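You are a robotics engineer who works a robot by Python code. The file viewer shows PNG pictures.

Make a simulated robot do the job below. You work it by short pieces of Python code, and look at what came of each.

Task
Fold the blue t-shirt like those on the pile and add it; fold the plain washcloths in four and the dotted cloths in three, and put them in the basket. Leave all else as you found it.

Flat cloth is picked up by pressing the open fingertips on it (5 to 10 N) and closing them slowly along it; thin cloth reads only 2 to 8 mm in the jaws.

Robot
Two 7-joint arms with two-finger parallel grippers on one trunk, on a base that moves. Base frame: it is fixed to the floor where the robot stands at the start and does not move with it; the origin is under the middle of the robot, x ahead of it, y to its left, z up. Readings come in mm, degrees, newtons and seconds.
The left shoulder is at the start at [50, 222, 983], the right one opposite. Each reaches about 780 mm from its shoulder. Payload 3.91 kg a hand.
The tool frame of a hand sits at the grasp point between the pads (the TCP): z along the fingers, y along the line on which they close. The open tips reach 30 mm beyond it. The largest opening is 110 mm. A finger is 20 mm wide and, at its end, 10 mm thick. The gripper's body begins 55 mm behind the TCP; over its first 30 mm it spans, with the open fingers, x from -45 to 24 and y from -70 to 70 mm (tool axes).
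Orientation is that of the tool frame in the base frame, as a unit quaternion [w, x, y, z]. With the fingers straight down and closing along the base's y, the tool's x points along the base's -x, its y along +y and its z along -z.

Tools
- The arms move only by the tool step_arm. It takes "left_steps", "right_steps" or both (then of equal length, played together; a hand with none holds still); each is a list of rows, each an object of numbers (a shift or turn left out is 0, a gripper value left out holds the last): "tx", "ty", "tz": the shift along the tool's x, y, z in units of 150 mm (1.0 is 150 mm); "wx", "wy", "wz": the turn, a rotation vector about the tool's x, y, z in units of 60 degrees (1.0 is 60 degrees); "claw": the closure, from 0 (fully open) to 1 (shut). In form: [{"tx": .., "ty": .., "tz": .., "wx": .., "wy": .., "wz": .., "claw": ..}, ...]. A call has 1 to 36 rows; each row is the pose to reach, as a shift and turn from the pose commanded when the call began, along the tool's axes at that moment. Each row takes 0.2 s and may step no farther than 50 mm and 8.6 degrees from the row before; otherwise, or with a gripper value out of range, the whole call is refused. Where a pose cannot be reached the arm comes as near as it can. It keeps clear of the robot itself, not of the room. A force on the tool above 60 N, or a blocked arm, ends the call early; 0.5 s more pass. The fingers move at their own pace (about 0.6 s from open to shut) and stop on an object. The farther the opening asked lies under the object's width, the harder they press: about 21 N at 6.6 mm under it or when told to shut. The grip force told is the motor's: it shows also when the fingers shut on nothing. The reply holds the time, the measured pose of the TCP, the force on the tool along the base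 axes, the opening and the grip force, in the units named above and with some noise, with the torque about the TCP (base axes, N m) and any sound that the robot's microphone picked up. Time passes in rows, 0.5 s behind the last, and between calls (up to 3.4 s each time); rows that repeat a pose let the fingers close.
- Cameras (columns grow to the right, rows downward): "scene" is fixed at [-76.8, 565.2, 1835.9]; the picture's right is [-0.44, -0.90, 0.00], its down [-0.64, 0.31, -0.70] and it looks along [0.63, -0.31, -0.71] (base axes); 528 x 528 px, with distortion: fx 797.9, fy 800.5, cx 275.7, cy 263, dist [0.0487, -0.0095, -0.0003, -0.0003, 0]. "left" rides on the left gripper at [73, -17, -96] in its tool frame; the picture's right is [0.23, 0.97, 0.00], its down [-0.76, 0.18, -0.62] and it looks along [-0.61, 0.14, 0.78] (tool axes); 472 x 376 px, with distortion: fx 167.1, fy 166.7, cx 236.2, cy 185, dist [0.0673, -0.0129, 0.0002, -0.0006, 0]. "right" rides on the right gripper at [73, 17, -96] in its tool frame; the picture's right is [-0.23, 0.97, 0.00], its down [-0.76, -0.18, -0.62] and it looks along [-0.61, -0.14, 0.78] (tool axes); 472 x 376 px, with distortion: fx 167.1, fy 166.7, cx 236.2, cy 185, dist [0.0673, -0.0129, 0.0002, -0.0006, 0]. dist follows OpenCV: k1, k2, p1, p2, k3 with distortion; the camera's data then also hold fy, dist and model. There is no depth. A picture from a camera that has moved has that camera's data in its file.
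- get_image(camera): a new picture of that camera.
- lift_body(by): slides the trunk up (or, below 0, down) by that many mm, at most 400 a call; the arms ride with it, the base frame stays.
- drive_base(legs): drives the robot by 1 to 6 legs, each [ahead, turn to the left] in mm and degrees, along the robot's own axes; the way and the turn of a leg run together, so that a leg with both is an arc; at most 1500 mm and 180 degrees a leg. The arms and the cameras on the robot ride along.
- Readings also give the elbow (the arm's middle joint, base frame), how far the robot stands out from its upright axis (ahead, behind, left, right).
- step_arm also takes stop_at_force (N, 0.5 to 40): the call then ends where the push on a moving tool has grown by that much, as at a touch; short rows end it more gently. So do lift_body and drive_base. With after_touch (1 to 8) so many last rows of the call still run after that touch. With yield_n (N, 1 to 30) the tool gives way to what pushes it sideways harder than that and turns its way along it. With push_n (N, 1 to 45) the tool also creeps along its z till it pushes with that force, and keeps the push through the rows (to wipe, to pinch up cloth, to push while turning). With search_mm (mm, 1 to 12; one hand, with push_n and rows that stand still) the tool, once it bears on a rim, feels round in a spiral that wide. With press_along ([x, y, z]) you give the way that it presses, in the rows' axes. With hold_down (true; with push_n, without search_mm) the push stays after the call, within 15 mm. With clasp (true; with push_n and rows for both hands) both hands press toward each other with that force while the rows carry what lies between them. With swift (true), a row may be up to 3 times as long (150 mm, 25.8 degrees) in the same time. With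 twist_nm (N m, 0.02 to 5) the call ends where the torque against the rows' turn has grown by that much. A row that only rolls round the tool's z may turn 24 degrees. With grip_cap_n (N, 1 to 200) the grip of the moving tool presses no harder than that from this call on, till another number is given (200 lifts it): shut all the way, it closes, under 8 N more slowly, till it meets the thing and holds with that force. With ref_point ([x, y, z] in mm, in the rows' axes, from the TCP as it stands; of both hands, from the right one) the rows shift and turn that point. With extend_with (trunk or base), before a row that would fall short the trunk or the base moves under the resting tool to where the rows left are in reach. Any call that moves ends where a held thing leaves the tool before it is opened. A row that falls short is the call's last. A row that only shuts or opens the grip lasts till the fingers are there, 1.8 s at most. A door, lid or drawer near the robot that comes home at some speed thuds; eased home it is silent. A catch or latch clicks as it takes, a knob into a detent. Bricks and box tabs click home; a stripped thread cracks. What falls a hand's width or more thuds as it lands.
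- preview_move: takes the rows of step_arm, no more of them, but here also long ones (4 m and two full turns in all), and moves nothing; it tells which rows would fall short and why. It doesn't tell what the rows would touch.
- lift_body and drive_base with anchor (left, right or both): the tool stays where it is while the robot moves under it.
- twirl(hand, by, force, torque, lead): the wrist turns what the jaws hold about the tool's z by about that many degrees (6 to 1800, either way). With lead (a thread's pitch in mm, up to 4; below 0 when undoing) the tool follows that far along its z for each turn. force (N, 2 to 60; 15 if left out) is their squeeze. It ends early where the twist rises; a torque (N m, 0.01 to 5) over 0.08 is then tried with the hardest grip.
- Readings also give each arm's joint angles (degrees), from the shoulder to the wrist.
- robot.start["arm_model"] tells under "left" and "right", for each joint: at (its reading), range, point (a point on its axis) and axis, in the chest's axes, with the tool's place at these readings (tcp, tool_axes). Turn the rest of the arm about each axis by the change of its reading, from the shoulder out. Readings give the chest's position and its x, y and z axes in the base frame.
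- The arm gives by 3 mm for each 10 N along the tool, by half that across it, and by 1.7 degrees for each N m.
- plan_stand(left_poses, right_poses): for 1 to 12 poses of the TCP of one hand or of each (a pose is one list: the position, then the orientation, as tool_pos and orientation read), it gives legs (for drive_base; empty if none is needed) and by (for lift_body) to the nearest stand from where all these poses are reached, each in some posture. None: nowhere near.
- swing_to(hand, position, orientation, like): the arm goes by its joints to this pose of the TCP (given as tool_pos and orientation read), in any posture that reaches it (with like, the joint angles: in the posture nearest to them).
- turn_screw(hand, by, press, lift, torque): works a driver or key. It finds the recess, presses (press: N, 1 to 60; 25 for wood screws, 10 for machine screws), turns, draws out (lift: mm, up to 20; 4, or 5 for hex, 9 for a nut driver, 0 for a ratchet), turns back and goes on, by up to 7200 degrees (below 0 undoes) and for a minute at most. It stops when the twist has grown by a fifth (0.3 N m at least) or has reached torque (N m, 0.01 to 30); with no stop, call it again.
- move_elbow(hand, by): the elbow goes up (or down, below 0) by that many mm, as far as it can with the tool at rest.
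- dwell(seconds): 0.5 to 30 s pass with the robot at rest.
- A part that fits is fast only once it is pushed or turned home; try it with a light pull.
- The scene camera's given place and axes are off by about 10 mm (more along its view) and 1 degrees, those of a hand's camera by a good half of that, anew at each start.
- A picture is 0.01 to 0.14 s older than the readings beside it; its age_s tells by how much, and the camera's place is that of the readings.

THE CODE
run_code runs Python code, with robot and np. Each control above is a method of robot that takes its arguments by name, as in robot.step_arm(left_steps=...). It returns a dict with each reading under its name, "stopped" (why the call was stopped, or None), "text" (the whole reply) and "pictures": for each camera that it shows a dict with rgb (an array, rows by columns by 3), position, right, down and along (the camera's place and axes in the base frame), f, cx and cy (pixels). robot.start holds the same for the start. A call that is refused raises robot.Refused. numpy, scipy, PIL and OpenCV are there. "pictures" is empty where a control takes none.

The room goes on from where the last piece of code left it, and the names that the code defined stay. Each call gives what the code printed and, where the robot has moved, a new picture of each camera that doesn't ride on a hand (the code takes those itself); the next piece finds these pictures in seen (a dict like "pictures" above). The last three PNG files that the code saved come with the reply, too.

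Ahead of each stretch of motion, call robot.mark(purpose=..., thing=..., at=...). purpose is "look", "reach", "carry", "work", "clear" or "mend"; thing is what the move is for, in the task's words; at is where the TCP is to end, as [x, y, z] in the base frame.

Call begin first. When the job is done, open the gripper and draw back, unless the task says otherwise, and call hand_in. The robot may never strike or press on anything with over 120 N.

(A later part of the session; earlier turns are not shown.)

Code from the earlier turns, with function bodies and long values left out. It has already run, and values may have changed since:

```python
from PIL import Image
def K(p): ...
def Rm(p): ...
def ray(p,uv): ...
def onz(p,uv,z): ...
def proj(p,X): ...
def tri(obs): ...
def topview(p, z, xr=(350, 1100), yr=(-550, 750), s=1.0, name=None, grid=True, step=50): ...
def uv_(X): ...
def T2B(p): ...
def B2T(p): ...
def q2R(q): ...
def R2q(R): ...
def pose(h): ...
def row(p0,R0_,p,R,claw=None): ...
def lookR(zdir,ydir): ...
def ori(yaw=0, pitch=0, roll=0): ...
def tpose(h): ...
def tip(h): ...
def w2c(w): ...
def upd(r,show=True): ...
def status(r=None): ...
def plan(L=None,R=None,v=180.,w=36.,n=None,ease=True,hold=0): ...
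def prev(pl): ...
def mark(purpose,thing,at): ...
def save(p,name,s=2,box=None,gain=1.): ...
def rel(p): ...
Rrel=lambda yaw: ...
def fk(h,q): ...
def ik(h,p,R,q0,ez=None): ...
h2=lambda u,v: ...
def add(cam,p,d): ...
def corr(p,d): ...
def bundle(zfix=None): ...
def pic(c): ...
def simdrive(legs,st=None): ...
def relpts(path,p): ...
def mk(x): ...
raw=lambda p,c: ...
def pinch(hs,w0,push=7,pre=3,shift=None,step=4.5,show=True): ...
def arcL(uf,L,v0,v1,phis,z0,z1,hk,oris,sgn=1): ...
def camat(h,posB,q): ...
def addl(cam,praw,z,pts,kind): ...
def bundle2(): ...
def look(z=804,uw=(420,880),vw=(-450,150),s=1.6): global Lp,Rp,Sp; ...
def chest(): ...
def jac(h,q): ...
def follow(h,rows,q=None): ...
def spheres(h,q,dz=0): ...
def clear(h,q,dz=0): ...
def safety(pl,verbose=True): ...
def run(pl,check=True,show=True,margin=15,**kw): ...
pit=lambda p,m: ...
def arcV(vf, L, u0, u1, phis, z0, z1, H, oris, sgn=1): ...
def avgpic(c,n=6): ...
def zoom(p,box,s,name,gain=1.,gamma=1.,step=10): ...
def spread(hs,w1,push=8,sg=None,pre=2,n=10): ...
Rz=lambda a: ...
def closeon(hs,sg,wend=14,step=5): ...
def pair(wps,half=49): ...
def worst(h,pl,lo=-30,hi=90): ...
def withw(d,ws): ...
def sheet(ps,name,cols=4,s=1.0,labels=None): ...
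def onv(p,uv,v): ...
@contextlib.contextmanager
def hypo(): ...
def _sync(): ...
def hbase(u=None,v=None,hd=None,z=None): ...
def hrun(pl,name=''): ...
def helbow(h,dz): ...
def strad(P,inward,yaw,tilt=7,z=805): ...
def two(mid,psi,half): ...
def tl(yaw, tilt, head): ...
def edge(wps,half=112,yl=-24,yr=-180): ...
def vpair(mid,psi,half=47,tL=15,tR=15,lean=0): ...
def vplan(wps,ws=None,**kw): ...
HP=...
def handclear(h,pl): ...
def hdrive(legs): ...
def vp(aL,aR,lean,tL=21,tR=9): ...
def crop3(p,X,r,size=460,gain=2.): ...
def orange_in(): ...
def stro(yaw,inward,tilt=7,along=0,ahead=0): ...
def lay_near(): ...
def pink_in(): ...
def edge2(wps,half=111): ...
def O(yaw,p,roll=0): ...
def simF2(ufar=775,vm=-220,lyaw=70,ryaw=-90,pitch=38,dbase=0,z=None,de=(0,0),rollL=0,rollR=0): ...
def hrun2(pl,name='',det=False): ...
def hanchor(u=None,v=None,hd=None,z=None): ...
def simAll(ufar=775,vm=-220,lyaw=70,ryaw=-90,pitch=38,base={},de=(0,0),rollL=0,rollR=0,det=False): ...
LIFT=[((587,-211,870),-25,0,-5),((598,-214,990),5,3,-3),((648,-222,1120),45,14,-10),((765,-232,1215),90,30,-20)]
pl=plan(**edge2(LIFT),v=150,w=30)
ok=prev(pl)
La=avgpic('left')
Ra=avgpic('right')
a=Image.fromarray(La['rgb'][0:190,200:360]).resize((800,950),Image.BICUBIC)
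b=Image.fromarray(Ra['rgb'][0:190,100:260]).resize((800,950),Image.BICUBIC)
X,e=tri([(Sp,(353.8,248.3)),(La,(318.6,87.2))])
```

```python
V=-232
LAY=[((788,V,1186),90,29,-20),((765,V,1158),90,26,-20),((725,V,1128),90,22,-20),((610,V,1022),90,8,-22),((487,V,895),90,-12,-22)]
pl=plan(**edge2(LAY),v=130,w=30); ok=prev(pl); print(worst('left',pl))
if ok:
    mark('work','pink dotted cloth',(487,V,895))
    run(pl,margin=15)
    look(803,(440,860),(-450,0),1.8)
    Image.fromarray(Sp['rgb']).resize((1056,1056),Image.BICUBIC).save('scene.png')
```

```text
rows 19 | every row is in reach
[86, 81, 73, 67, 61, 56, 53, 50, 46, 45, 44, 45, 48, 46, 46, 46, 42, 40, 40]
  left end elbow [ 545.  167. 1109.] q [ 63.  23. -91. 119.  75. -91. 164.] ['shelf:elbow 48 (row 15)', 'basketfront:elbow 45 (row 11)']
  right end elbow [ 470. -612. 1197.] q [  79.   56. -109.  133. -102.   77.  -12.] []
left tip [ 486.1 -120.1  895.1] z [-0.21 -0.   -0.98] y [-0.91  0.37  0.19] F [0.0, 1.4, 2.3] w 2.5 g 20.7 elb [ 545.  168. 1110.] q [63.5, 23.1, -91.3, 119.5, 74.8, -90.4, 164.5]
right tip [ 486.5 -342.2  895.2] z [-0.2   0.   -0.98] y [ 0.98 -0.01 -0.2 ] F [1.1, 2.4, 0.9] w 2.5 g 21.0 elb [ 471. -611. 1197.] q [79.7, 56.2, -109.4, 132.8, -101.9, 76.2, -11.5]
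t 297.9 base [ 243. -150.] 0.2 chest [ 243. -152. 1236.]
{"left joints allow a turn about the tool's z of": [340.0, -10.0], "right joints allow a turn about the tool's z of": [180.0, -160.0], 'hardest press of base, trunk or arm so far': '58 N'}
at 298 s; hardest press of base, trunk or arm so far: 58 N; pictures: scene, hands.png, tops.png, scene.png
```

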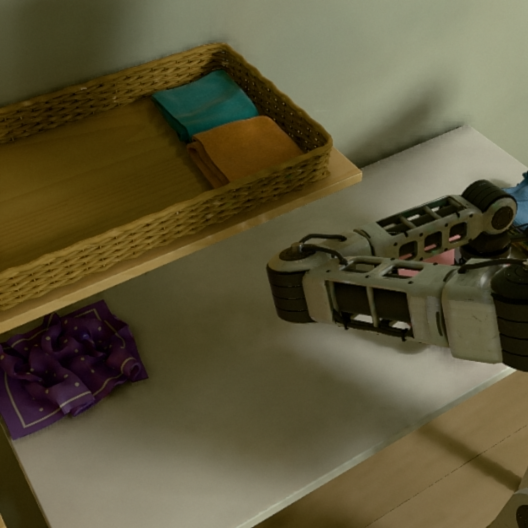

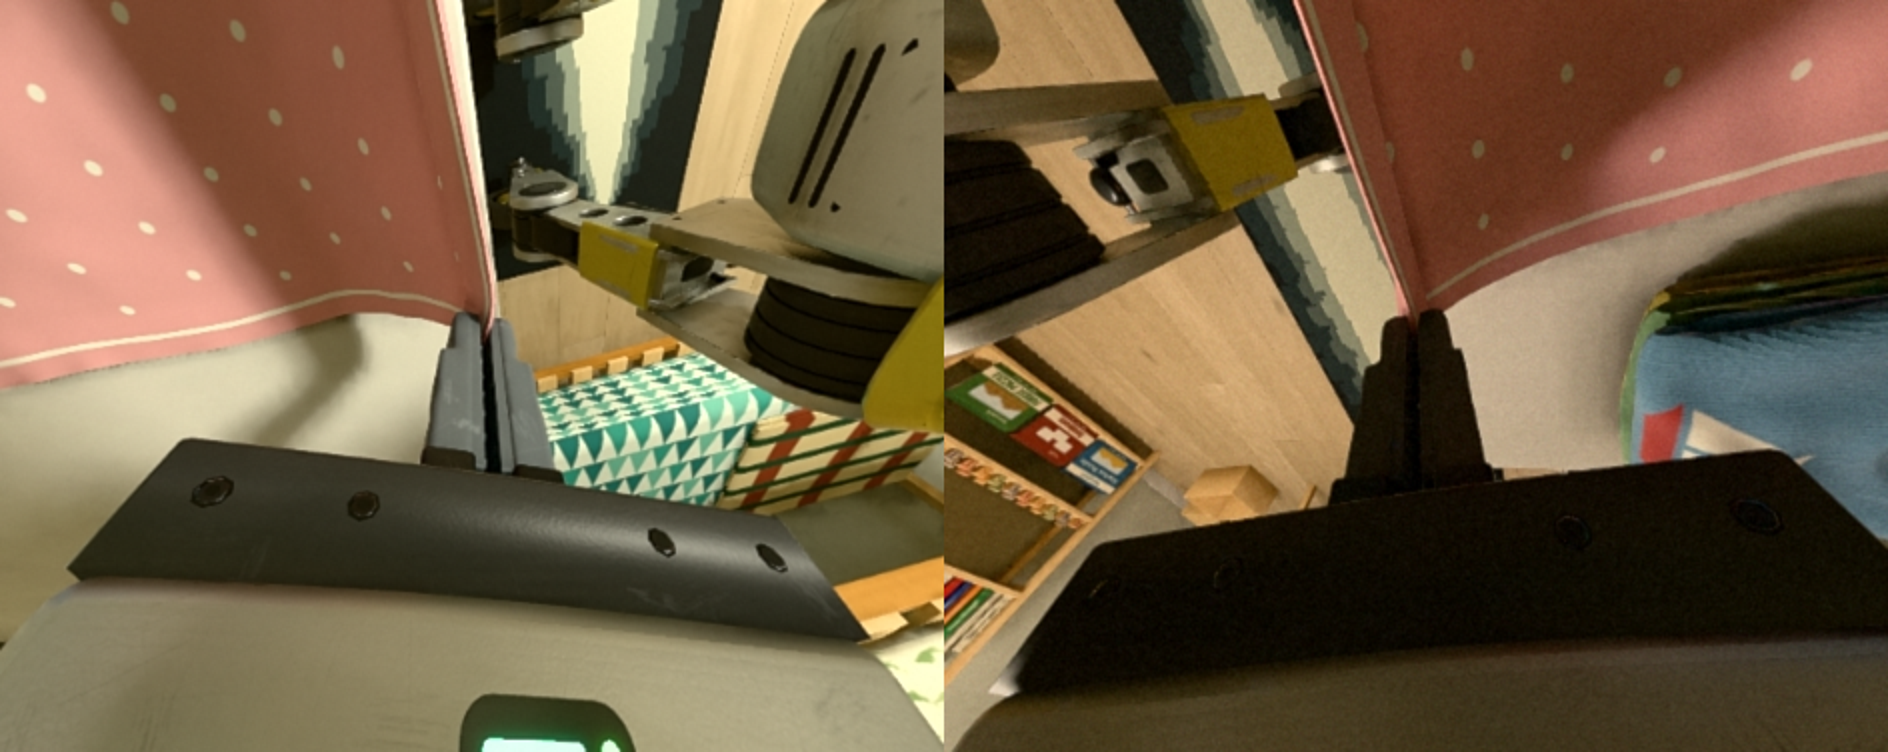

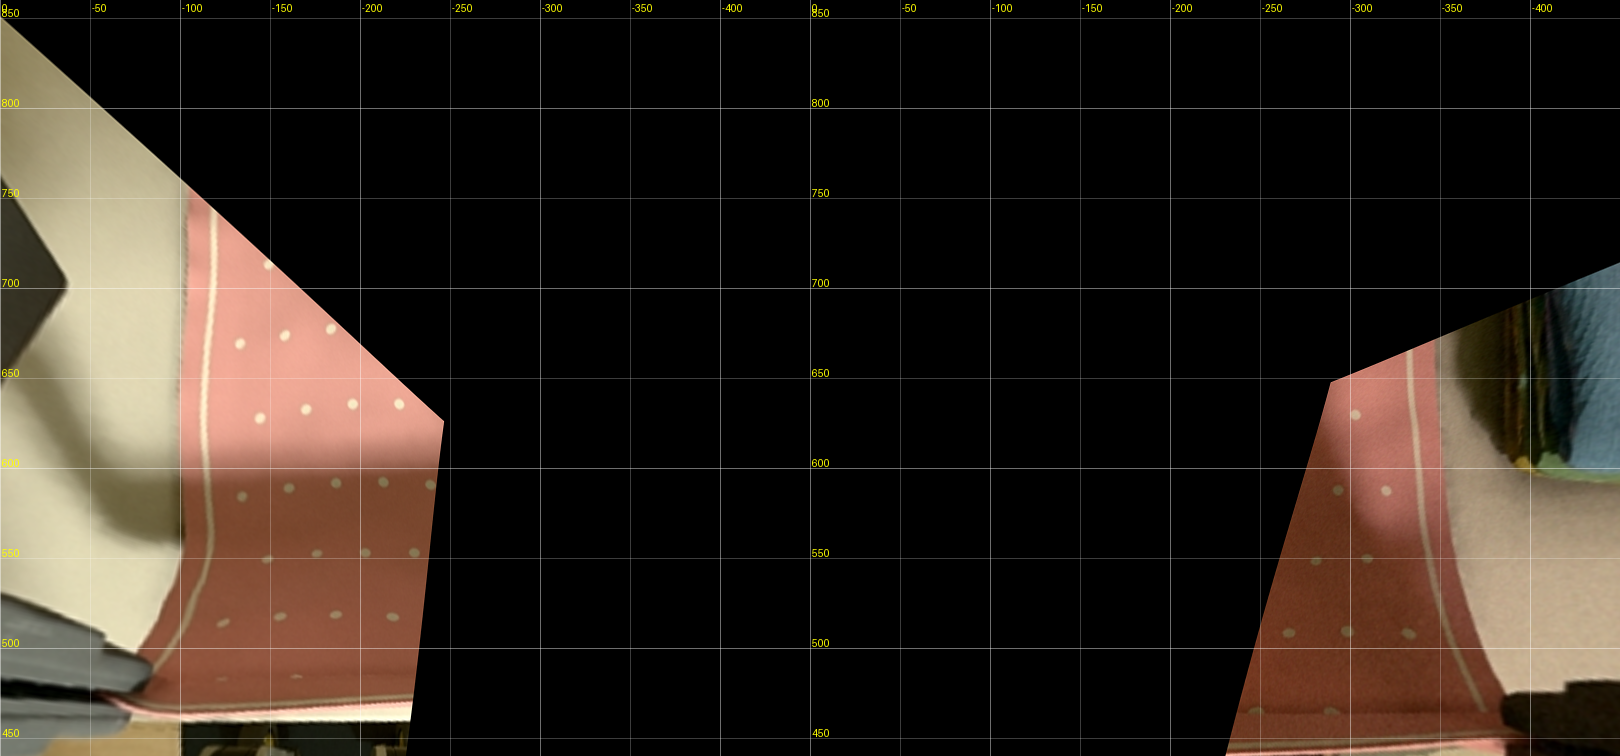

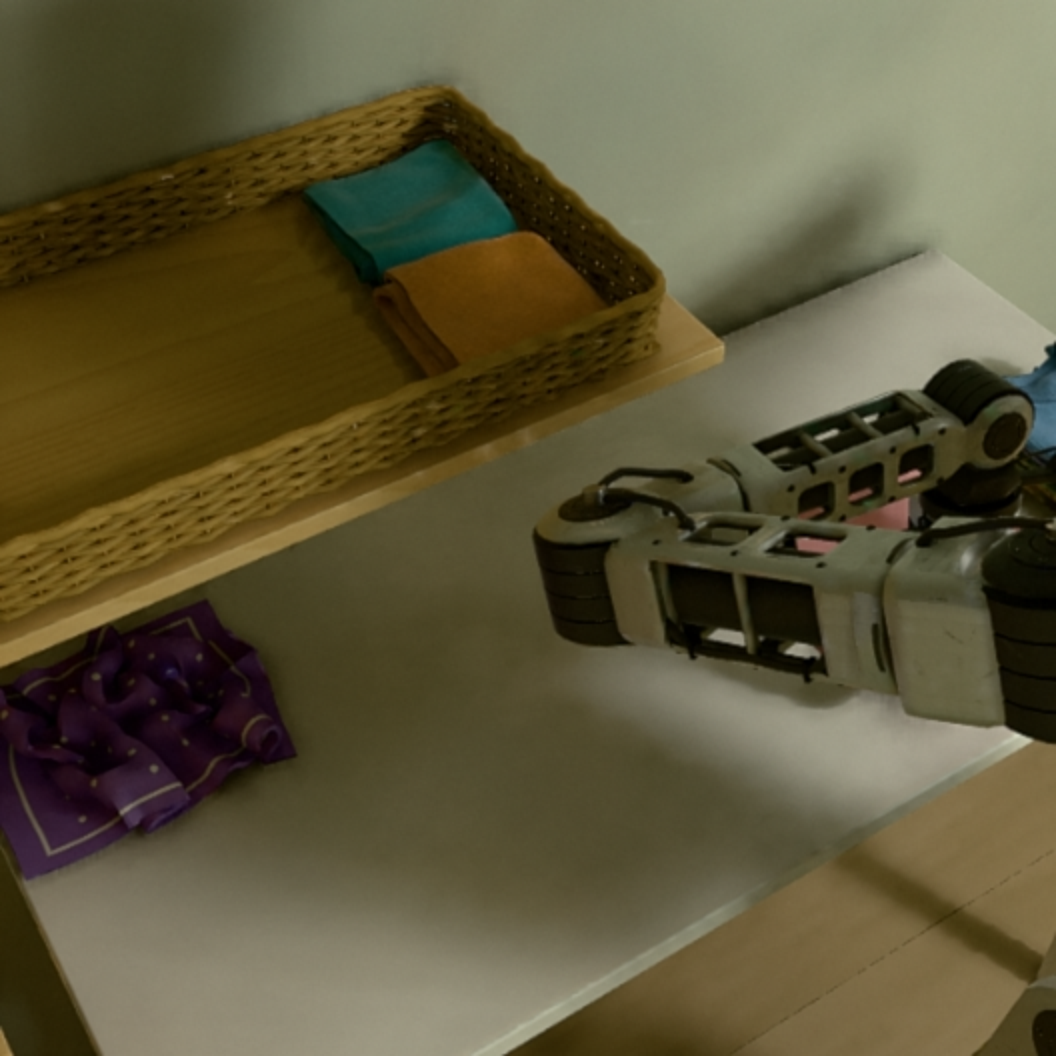

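```python
V=-227
F1=[((508,-230,880),90,-12,-22),((548,V,853),90,-9,-20),((574,V,826),90,-5,-16)]
pl=plan(**edge2(F1),v=100,w=30); ok=prev(pl); print(worst('left',pl))
if ok:
    mark('work','pink dotted cloth',(590,V,808))
    run(pl,margin=15)
    look(803,(440,860),(-450,0),1.8)
    Image.fromarray(Sp['rgb']).resize((1056,1056),Image.BICUBIC).save('scene.png')
```

```text
rows 7 | every row is in reach
[40, 40, 40, 39, 38, 37, 38]
  left end elbow [ 540.  163. 1098.] q [ 61.  22. -94. 101.  65. -82. 156.] ['shelf:elbow 62 (row 1)']
  right end elbow [ 499. -580. 1171.] q [  74.   47. -110.  113. -109.   67.  -19.] []
left tip [ 573.7 -116.   825.5] z [-0.09  0.01 -1.  ] y [-0.96  0.28  0.08] F [-0.4, 0.4, 1.7] w 2.5 g 21.0 elb [ 541.  162. 1099.] q [61.4, 21.6, -94.6, 101.3, 65.7, -82.1, 155.9]
right tip [ 573.3 -338.2  825.4] z [-0.09  0.   -1.  ] y [ 1.    0.   -0.09] F [1.5, 1.5, 0.7] w 2.5 g 20.9 elb [ 497. -581. 1168.] q [73.4, 47.6, -109.5, 112.7, -108.9, 67.8, -20.0]
t 299.7 base [ 243. -150.] 0.2 chest [ 243. -152. 1236.]
{"left joints allow a turn about the tool's z of": [330.0, -50.0], "right joints allow a turn about the tool's z of": [200.0, -160.0], 'hardest press of base, trunk or arm so far': '58 N'}
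at 300 s; hardest press of base, trunk or arm so far: 58 N; pictures: scene, hands.png, tops.png, scene.png
```

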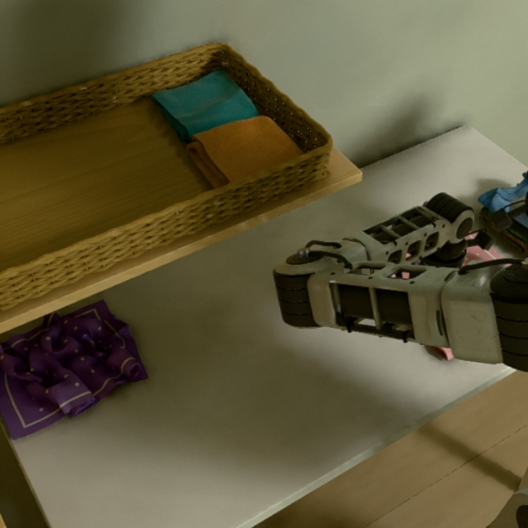

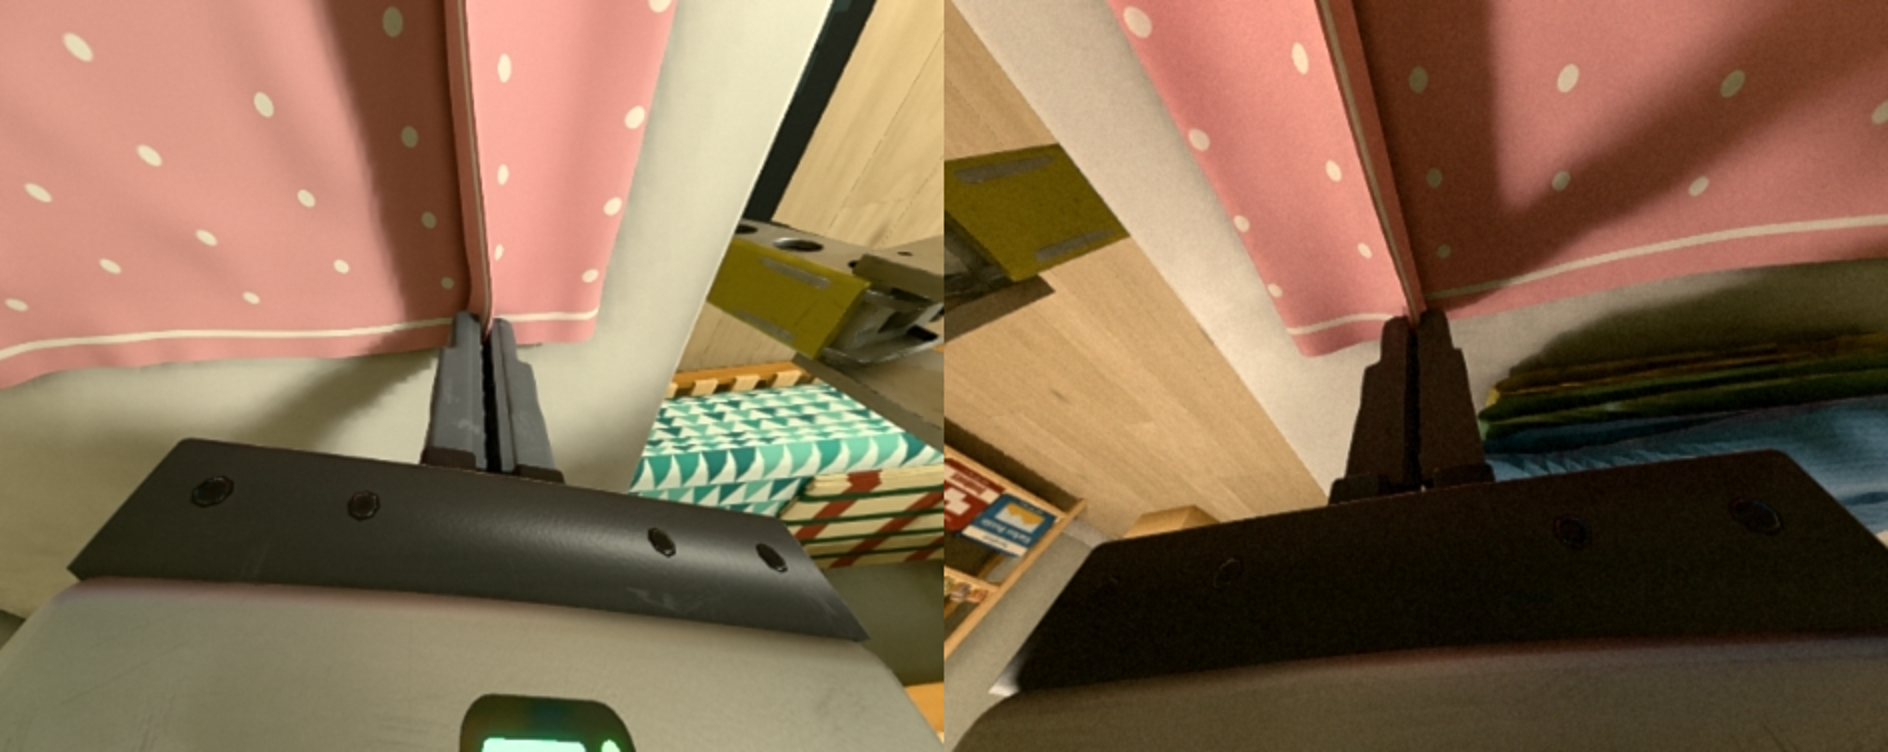

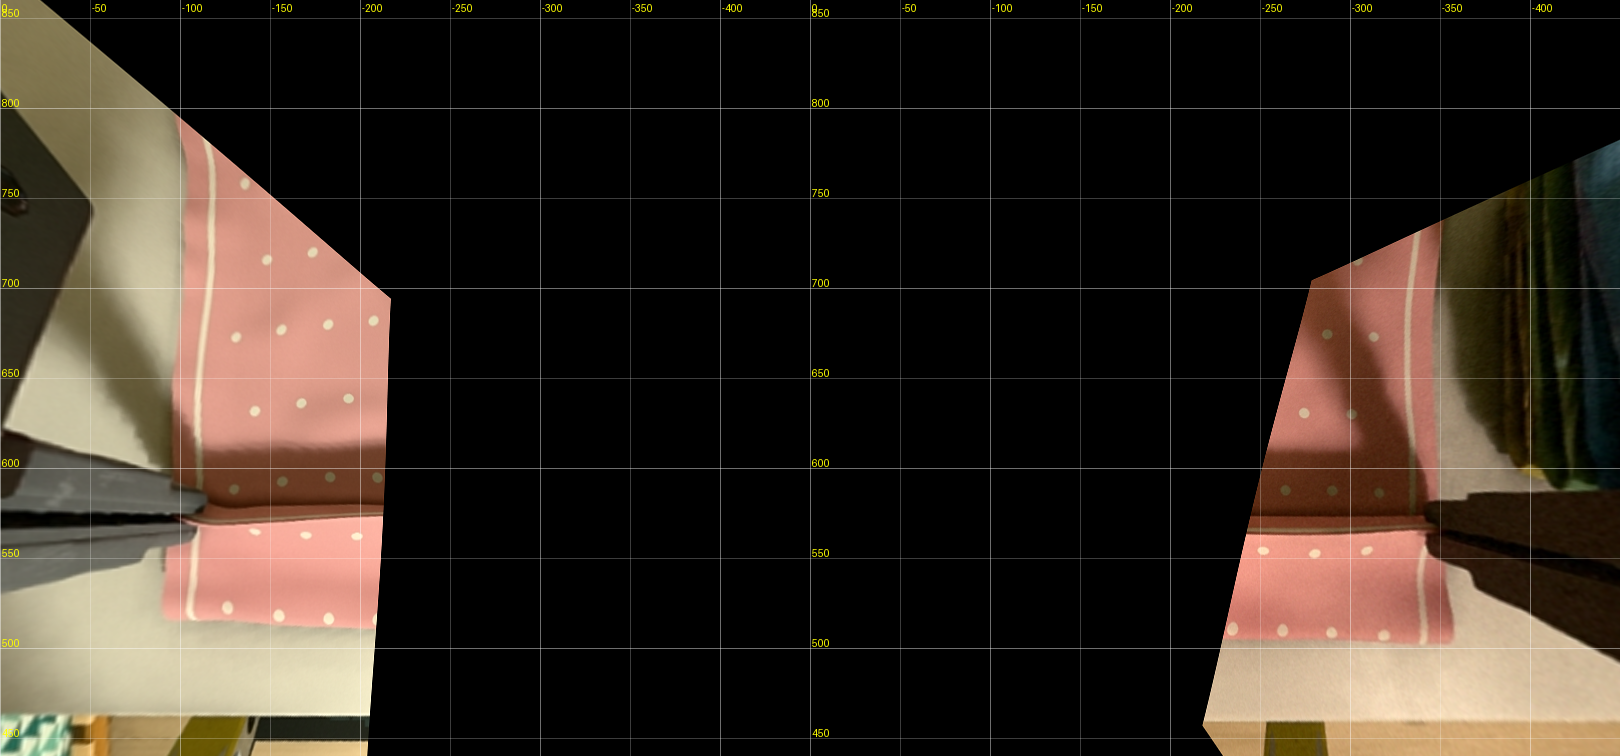

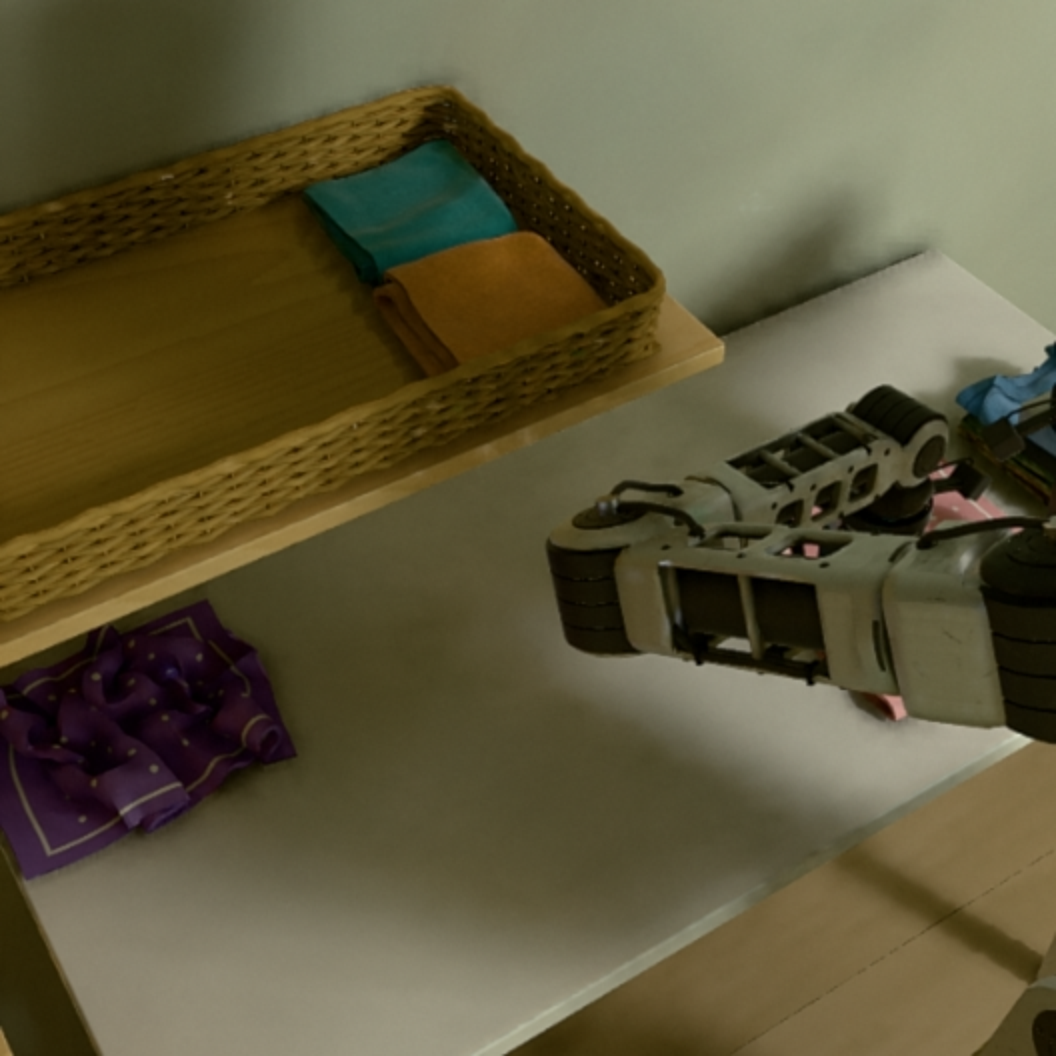

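```python
V=-225
F1=[((602,-226,824),90,-3,-12),((629,V,808),90,0,-8)]
pl=plan(**edge2(F1),v=80,w=30); ok=prev(pl); print(worst('left',pl))
if ok:
    run(pl,margin=15)
    look(803,(480,900),(-450,0),1.8)
```

```text
rows 5 | every row is in reach
[36, 33, 27, 21, 25]
  left end elbow [ 543.  152. 1096.] q [ 61.  20. -94.  92.  62. -78. 158.] ['shelf:fore 47 (row 4)']
  right end elbow [ 511. -564. 1161.] q [  72.   43. -109.  103. -111.   64.  -23.] []
left tip [ 629.7 -113.3  808.4] z [-0.   -0.01 -1.  ] y [-0.99  0.14 -0.  ] F [1.6, 1.5, 3.1] w 2.8 g 20.9 elb [ 541.  155. 1095.] q [60.5, 20.2, -92.8, 91.9, 61.5, -78.3, 157.3]
right tip [ 629.2 -335.3  808. ] z [-0. -0. -1.] y [ 1.  0. -0.] F [-0.2, 0.6, 1.4] w 2.5 g 21.0 elb [ 514. -562. 1163.] q [73.2, 42.7, -109.6, 102.6, -111.0, 63.7, -22.8]
t 301.2 base [ 243. -150.] 0.2 chest [ 243. -152. 1236.]
{"left joints allow a turn about the tool's z of": [330.0, -50.0], "right joints allow a turn about the tool's z of": [200.0, -150.0], 'hardest press of base, trunk or arm so far': '58 N'}
at 301 s; hardest press of base, trunk or arm so far: 58 N; pictures: scene, hands.png, tops.png
```

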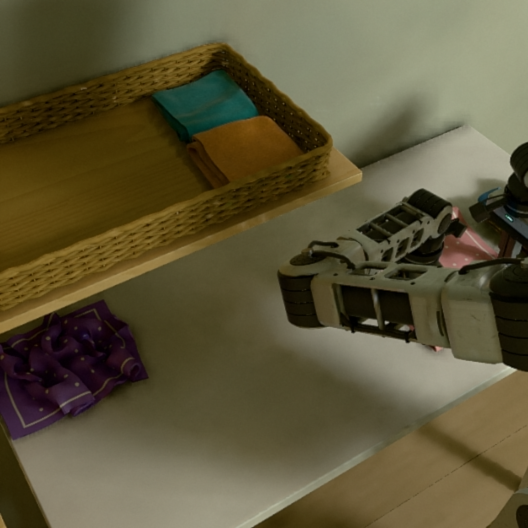

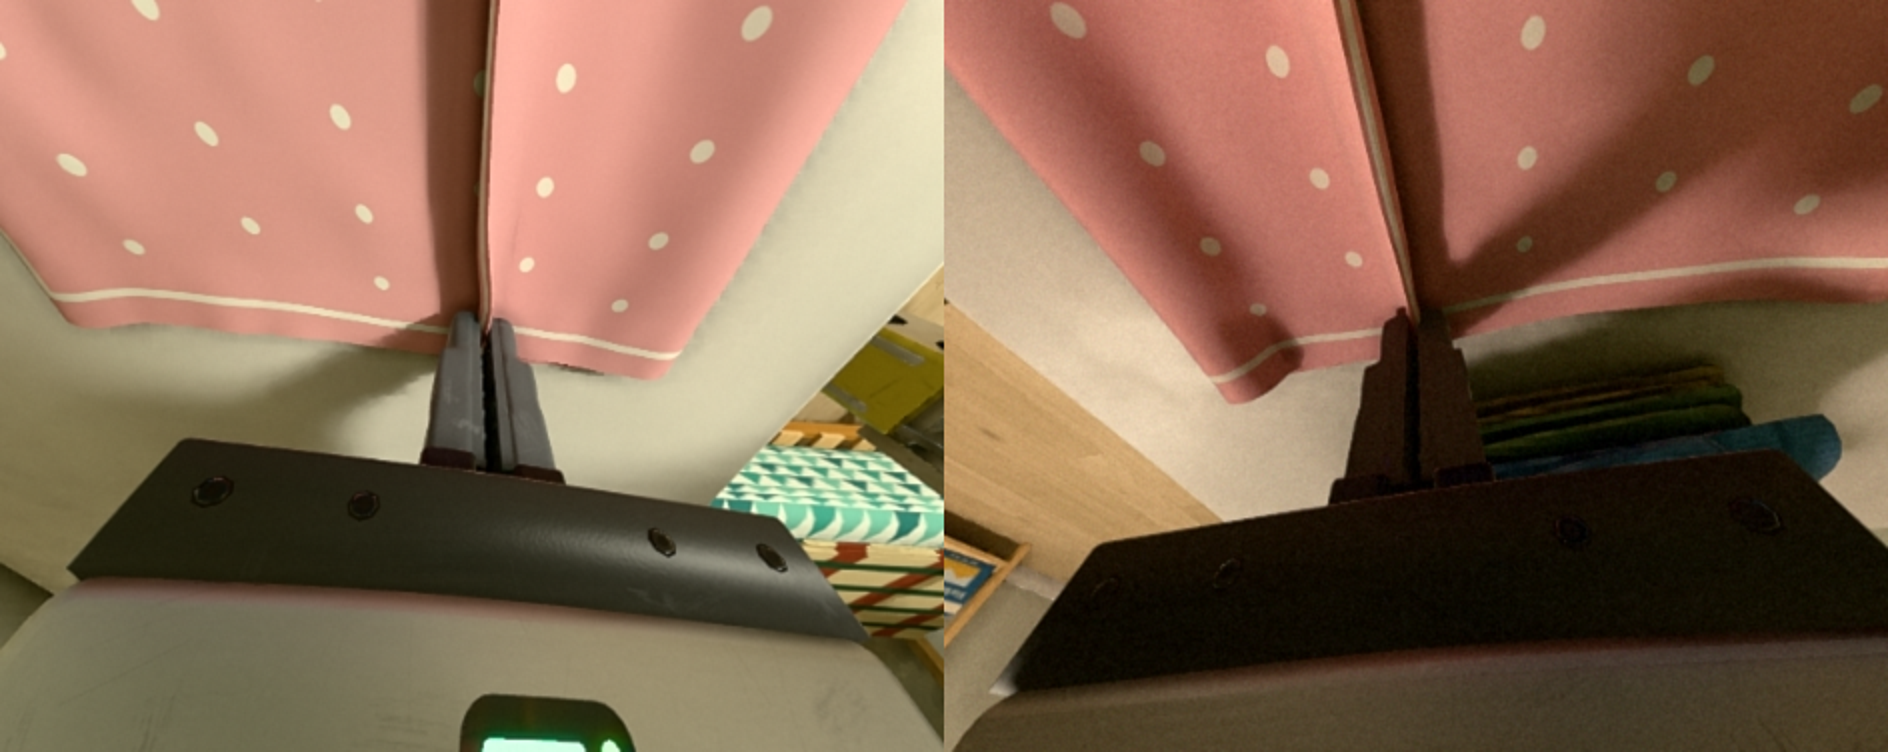

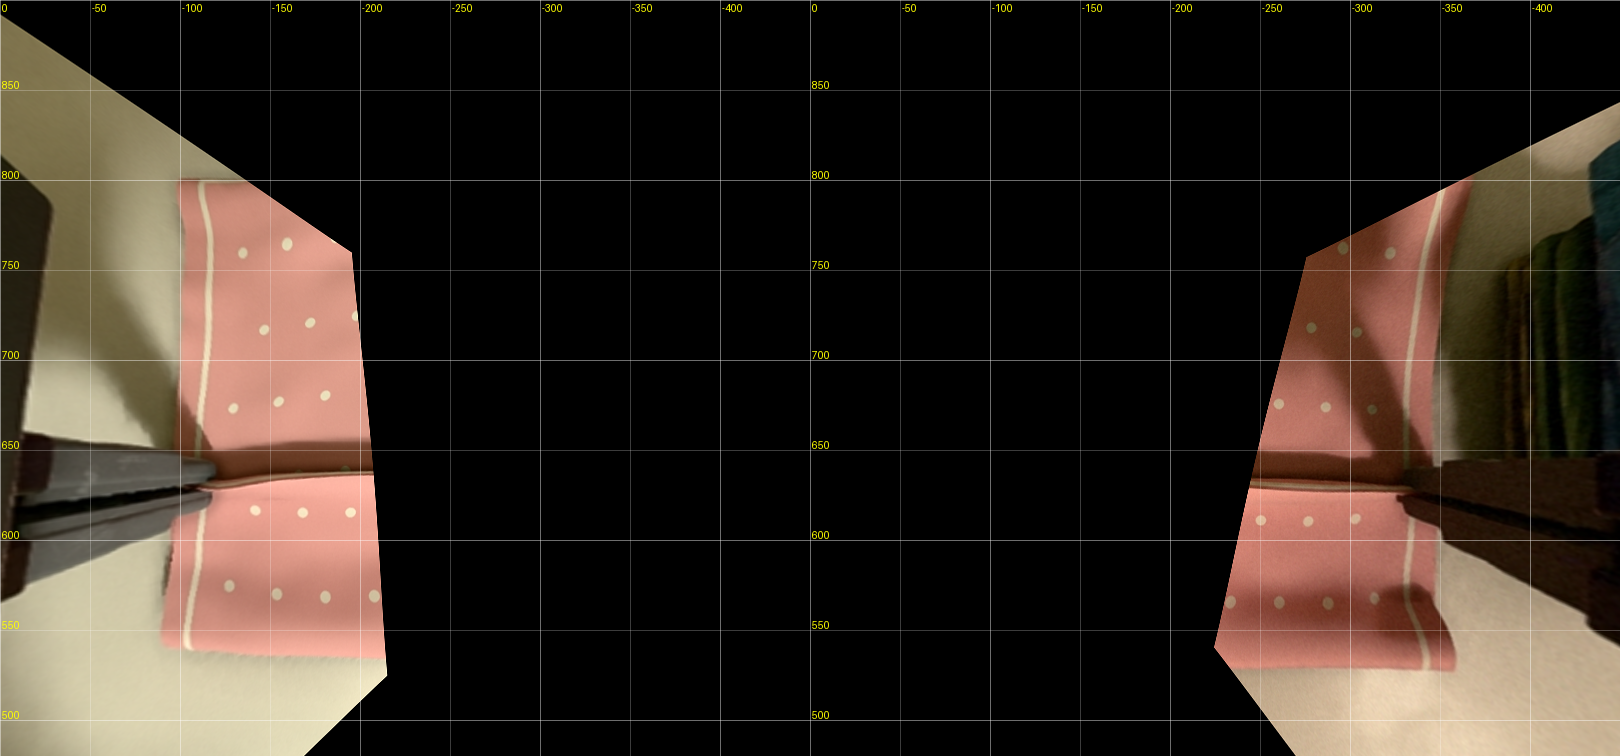

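```python
Sa=avgpic('scene');La=avgpic('left');Ra=avgpic('right')
zoom(Sa,(420,185,528,280),9,'z.png')
zoom(La,(0,80,100,190),8,'z2.png')
zoom(Ra,(372,80,472,190),8,'z3.png',gain=1.6)
```

```text
at 301 s; hardest press of base, trunk or arm so far: 58 N; pictures: z.png, z2.png, z3.png
```

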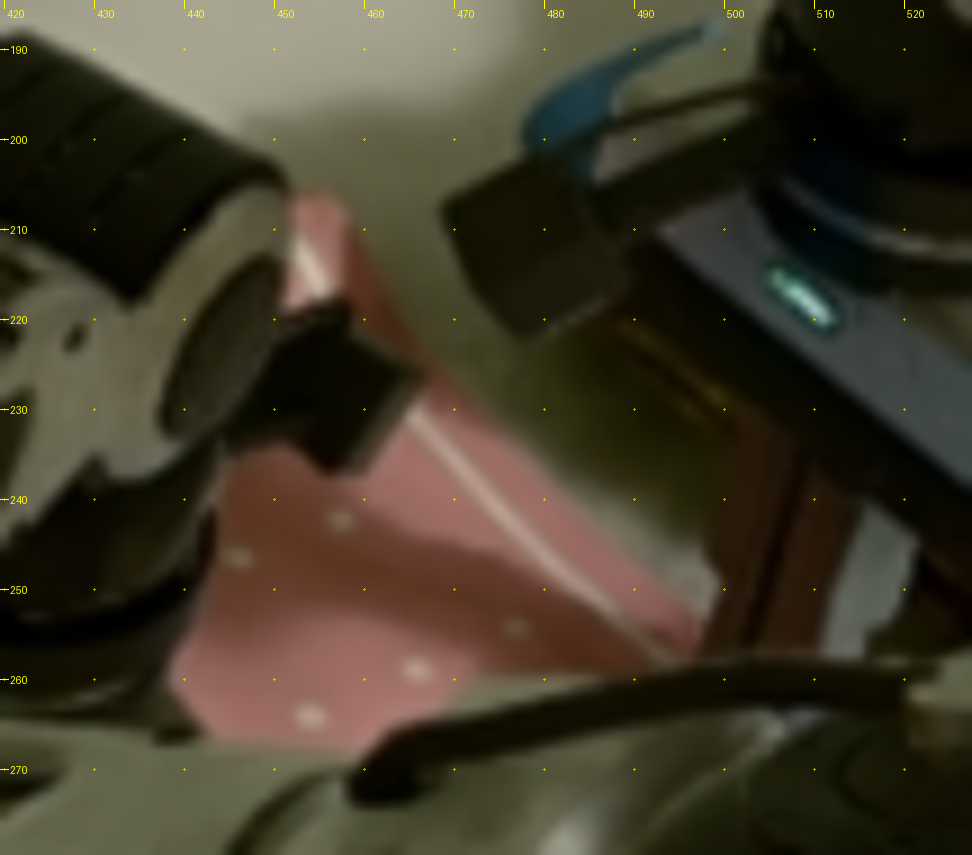

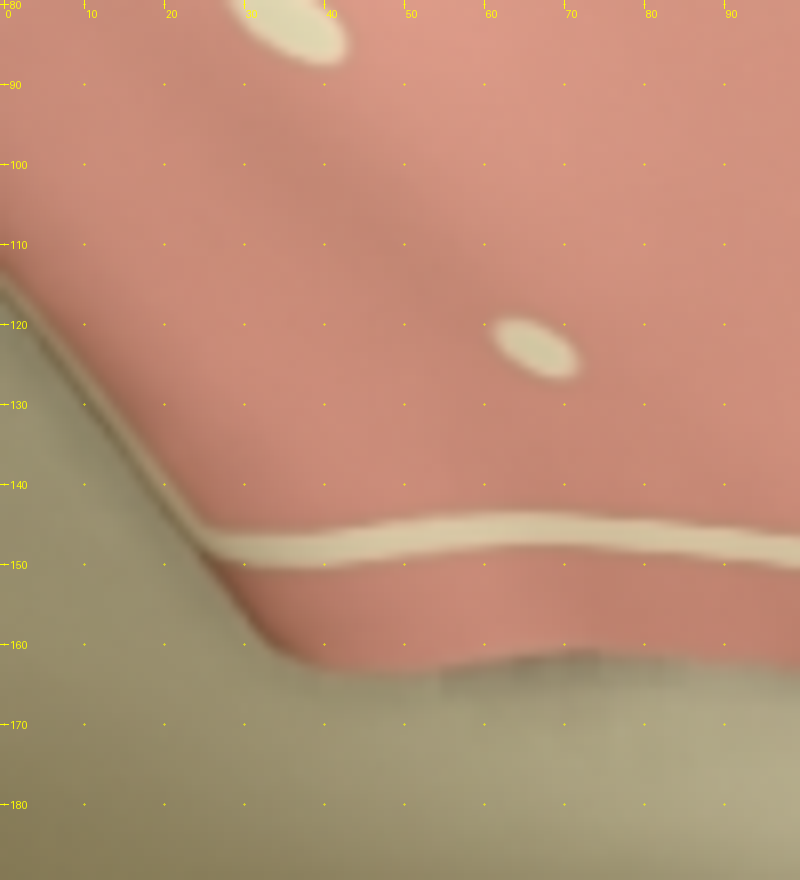

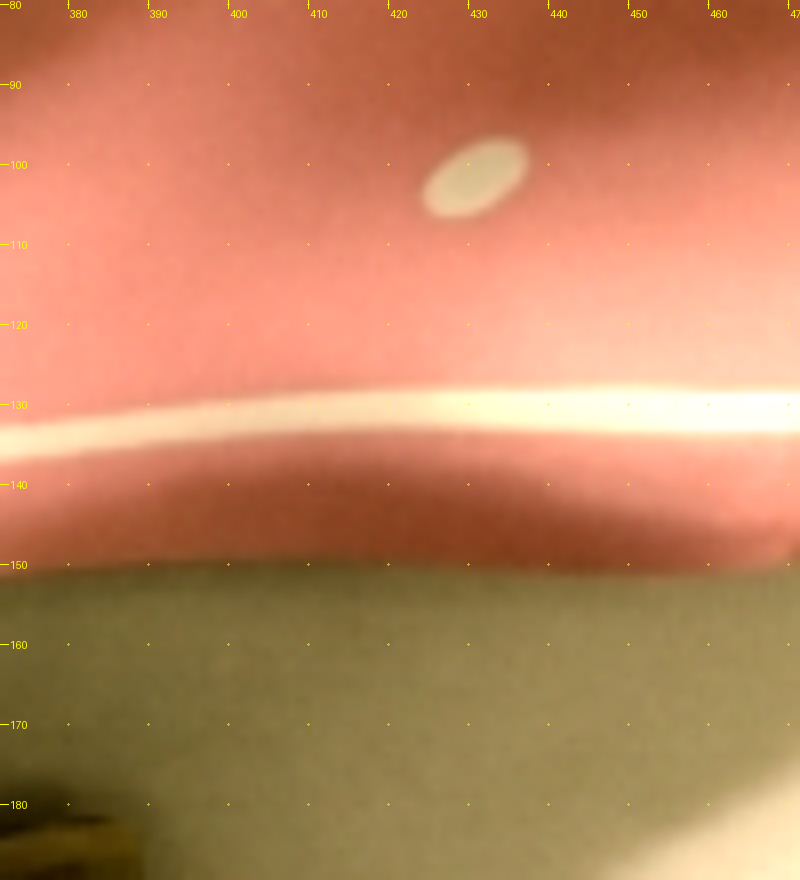

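```python
def simB(z=1140,du=0,de=(0,0),pitch=30,lyaw=75,det=False,ug=786):
    out={}
    with hypo():
        out['rel']=hrun2(plan(L=[((644,-113,808),None,30),((668,-113,815),None,30),((690,-113,832),None,30)],R=[((644,-335,808),None,30),((668,-335,815),None,30),((690,-335,832),None,30)]))
        hanchor(u=chest()[0][0]+du,z=z)
        if de[0]: helbow('left',de[0])
        if de[1]: helbow('right',de[1])
        out['grasp']=hrun2(plan(L=[((ug,-117,828),O(lyaw,0),32),((ug,-117,802),None,32)],R=[((ug,-339,828),O(-90,0),32),((ug,-339,802),None,32)]),det=det)
        uc=681; r=100; L=[];R=[]
        for a,f in((35,.15),(70,.4),(110,.7),(150,.9),(172,1)):
            u=uc+r*np.cos(np.radians(a)); zz=803+r*.8*np.sin(np.radians(a))
            L.append(((u,-117,zz),O(lyaw,pitch*f)));R.append(((u,-339,zz),O(-90,pitch*f)))
        out['fold']=hrun2(plan(L=L,R=R,v=100,w=20),det=det)
        out['rel2']=hrun2(plan(L=[((uc-r-45,-117,830),None,30)],R=[((uc-r-45,-339,830),None,30)]),det=det)
    return {k:tuple(v.values()) for k,v in out.items()}
for kw in [dict(z=1236,de=(-70,0)),dict(z=1186,de=(-60,0)),dict(z=1140),dict(z=1140,de=(-50,0)),dict(z=1100),dict(z=1100,de=(-30,0))]:
    print(kw,simB(**kw))
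```

```text
{'z': 1236, 'de': (-70, 0)} {'rel': ((0, 15, 7, 2), (0, 37, 3, 223)), 'grasp': ((0, 19, 2, -4), (0, 41, 3, 127)), 'fold': ((0, 10, 7, -5), (5, 2, 5, 130)), 'rel2': ((0, 7, 7, 181), (2, 1, 5, 293))}
{'z': 1186, 'de': (-60, 0)} {'rel': ((0, 15, 7, 2), (0, 37, 3, 223)), 'grasp': ((0, 18, 6, 8), (0, 42, 6, 127)), 'fold': ((0, 4, 7, -2), (0, 1, 5, 130)), 'rel2': ((0, 1, 7, 152), (10, 1, 5, 301))}
{'z': 1140} {'rel': ((0, 15, 7, 2), (0, 37, 3, 223)), 'grasp': ((0, 25, 7, 0), (0, 37, 6, 127)), 'fold': ((0, 1, 7, -18), (0, 1, 4, 130)), 'rel2': ((3, 1, 7, 147), (34, 1, 4, 293))}
{'z': 1140, 'de': (-50, 0)} {'rel': ((0, 15, 7, 2), (0, 37, 3, 223)), 'grasp': ((0, 16, 6, 19), (0, 37, 6, 127)), 'fold': ((0, 1, 7, -1), (0, 1, 4, 130)), 'rel2': ((3, 1, 7, 148), (34, 1, 4, 293))}
{'z': 1100} {'rel': ((0, 15, 7, 2), (0, 37, 3, 223)), 'grasp': ((0, 21, 6, 11), (0, 33, 6, 127)), 'fold': ((0, 1, 7, -12), (24, 4, 4, 130)), 'rel2': ((9, 1, 6, 160), (37, 4, 4, 268))}
{'z': 1100, 'de': (-30, 0)} {'rel': ((0, 15, 7, 2), (0, 37, 3, 223)), 'grasp': ((0, 15, 6, 23), (0, 33, 6, 127)), 'fold': ((0, 1, 7, -2), (24, 4, 4, 130)), 'rel2': ((9, 1, 7, 158), (37, 4, 4, 268))}
at 301 s; hardest press of base, trunk or arm so far: 58 N; pictures: none, as the robot has not moved
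```

```python
print(HP.min(0),HP.max(0),len(HP))
def simB(z=1236,du=0,de=(0,0),pitch=30,lyaw=72,det=False,ug=786,vl=-125,hgt=55,rollL=0,de2=0):
    out={}
    with hypo():
        if de[0]: helbow('left',de[0])
        if de[1]: helbow('right',de[1])
        out['rel']=hrun2(plan(L=[((644,-113,808),None,30),((668,-115,815),None,30),((690,-120,828),None,30)],R=[((644,-335,808),None,30),((668,-335,815),None,30),((690,-337,828),None,30)]),det=det)
        if z!=1236 or du: hanchor(u=chest()[0][0]+du,z=z)
        if de2: helbow('left',de2)
        out['grasp']=hrun2(plan(L=[((ug,vl,824),O(lyaw+8,0,rollL),32),((ug,vl,802),None,32)],R=[((ug,-339,824),O(-90,0),32),((ug,-339,802),None,32)]),det=det)
        L=[];R=[]
        for u,zz,f in((765,828,.3),(720,803+hgt,.65),(665,803+hgt,.9),(615,840,1),(583,814,1)):
            L.append(((u,vl,zz),O(lyaw,pitch*f,rollL)));R.append(((u,-339,zz),O(-90,pitch*f)))
        out['fold']=hrun2(plan(L=L,R=R,v=100,w=20),det=det)
        out['rel2']=hrun2(plan(L=[((540,vl,828),O(lyaw,pitch-5),30)],R=[((540,-339,828),O(-90,pitch-5),30)]),det=det)
    return {k:tuple(v.values()) for k,v in out.items()}
for kw in [dict(de=(-80,0)),dict(de=(-120,0)),dict(z=1186,de=(-80,0)),dict(z=1186,de=(-120,0)),dict(z=1160,de=(-100,0)),dict(z=1186,de=(-100,0),rollL=-6),dict(z=1186,de=(-100,0),rollL=6)]:
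    print(kw,simB(**kw))
```

```text
[ -45.  -70. -130.] [ 95.  70. -55.] 132
{'de': (-80, 0)} {'rel': ((0, 20, 6, 36), (0, 37, 3, 223)), 'grasp': ((0, 17, 2, 3), (0, 41, 3, 127)), 'fold': ((0, 15, 7, 13), (4, 3, 5, 130)), 'rel2': ((0, 14, 7, 187), (2, 1, 3, 292))}
{'de': (-120, 0)} {'rel': ((0, 11, 6, 52), (0, 37, 3, 223)), 'grasp': ((0, 13, 2, 18), (0, 41, 3, 127)), 'fold': ((0, 14, 2, 27), (4, 3, 5, 130)), 'rel2': ((0, 15, 6, 191), (2, 1, 3, 292))}
{'z': 1186, 'de': (-80, 0)} {'rel': ((0, 20, 6, 36), (0, 37, 3, 223)), 'grasp': ((0, 15, 6, 19), (0, 43, 3, 127)), 'fold': ((0, 13, 6, 30), (0, 1, 5, 130)), 'rel2': ((0, 6, 6, 187), (7, 2, 5, 300))}
{'z': 1186, 'de': (-120, 0)} {'rel': ((0, 11, 6, 52), (0, 37, 3, 223)), 'grasp': ((0, 6, 6, 36), (0, 43, 3, 127)), 'fold': ((0, 10, 6, 47), (0, 1, 5, 130)), 'rel2': ((0, 4, 6, 191), (7, 2, 5, 300))}
{'z': 1160, 'de': (-100, 0)} {'rel': ((0, 15, 6, 44), (0, 37, 3, 223)), 'grasp': ((0, 6, 6, 35), (0, 40, 6, 127)), 'fold': ((0, 7, 6, 43), (0, 4, 4, 130)), 'rel2': ((0, 2, 6, 183), (19, 2, 4, 295))}
{'z': 1186, 'de': (-100, 0), 'rollL': -6} {'rel': ((0, 15, 6, 44), (0, 37, 3, 223)), 'grasp': ((0, 10, 6, 28), (0, 43, 3, 127)), 'fold': ((0, 17, 6, 33), (0, 1, 5, 130)), 'rel2': ((0, 4, 6, 187), (7, 2, 5, 300))}
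{'z': 1186, 'de': (-100, 0), 'rollL': 6} {'rel': ((0, 15, 6, 44), (0, 37, 3, 223)), 'grasp': ((0, 10, 6, 27), (0, 43, 3, 127)), 'fold': ((0, 6, 6, 37), (0, 1, 5, 130)), 'rel2': ((0, 5, 6, 196), (7, 2, 5, 300))}
at 301 s; hardest press of base, trunk or arm so far: 58 N; pictures: none, as the robot has not moved
```

```python
mark('clear','pink dotted cloth',(690,-228,860))
upd(robot.move_elbow(hand='left',by=-115))
pl=plan(L=[((643,-113,808),None,30),((668,-114,815),None,32),((690,-122,858),O(80,0),32)],R=[((643,-335,808),None,30),((668,-335,815),None,32),((690,-338,858),None,32)],v=70)
ok=prev(pl); print(worst('left',pl,hi=40))
if ok:
    run(pl,margin=15)
    look(803,(480,900),(-450,0),1.8)
```

```text
left tip [ 628.9 -113.9  808.6] z [-0. -0. -1.] y [-0.99  0.14  0.  ] F [2.1, 2.4, 1.7] w 2.8 g 20.7 elb [449. 108. 985.] q [29.5, 10.3, -51.8, 91.9, 29.9, -102.1, 134.8]
right tip [ 629.2 -335.9  808.4] z [ 0.   -0.01 -1.  ] y [1. 0. 0.] F [0.4, 0.6, 1.0] w 2.5 g 21.2 elb [ 514. -563. 1163.] q [73.3, 42.8, -109.6, 102.8, -111.0, 63.8, -22.8]
t 302.6 base [ 243. -150.] 0.2 chest [ 243. -152. 1236.]
{'hardest press of base, trunk or arm so far': '58 N'}
rows 8 | every row is in reach
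[71, 57, 53, 43, 33, 22, 16, 17]
  left end elbow [ 496.   83. 1019.] q [  41.    5.  -49.   82.   34. -105.  129.] ['shelf:fore 31 (row 8)']
  right end elbow [ 529. -551. 1186.] q [  79.   40. -105.   94. -101.   69.  -33.] []
left tip [ 690.3 -122.3  857.5] z [-0.  0. -1.] y [-0.99  0.17  0.  ] F [0.2, 0.5, -1.1] w 30.7 g 0.0 elb [ 495.   81. 1017.] q [40.3, 4.9, -48.3, 81.5, 33.0, -105.5, 128.7]
right tip [ 690.  -338.1  857.4] z [-0.   -0.01 -1.  ] y [ 1.  0. -0.] F [0.5, 1.9, -0.3] w 31.5 g 0.2 elb [ 528. -551. 1184.] q [78.7, 40.1, -104.5, 94.0, -101.0, 69.3, -32.9]
t 304.8 base [ 243. -150.] 0.2 chest [ 243. -152. 1236.]
{"left joints allow a turn about the tool's z of": [320.0, -60.0], "right joints allow a turn about the tool's z of": [210.0, -140.0], 'hardest press of base, trunk or arm so far': '58 N'}
at 305 s; hardest press of base, trunk or arm so far: 58 N; pictures: scene, hands.png, tops.png
```

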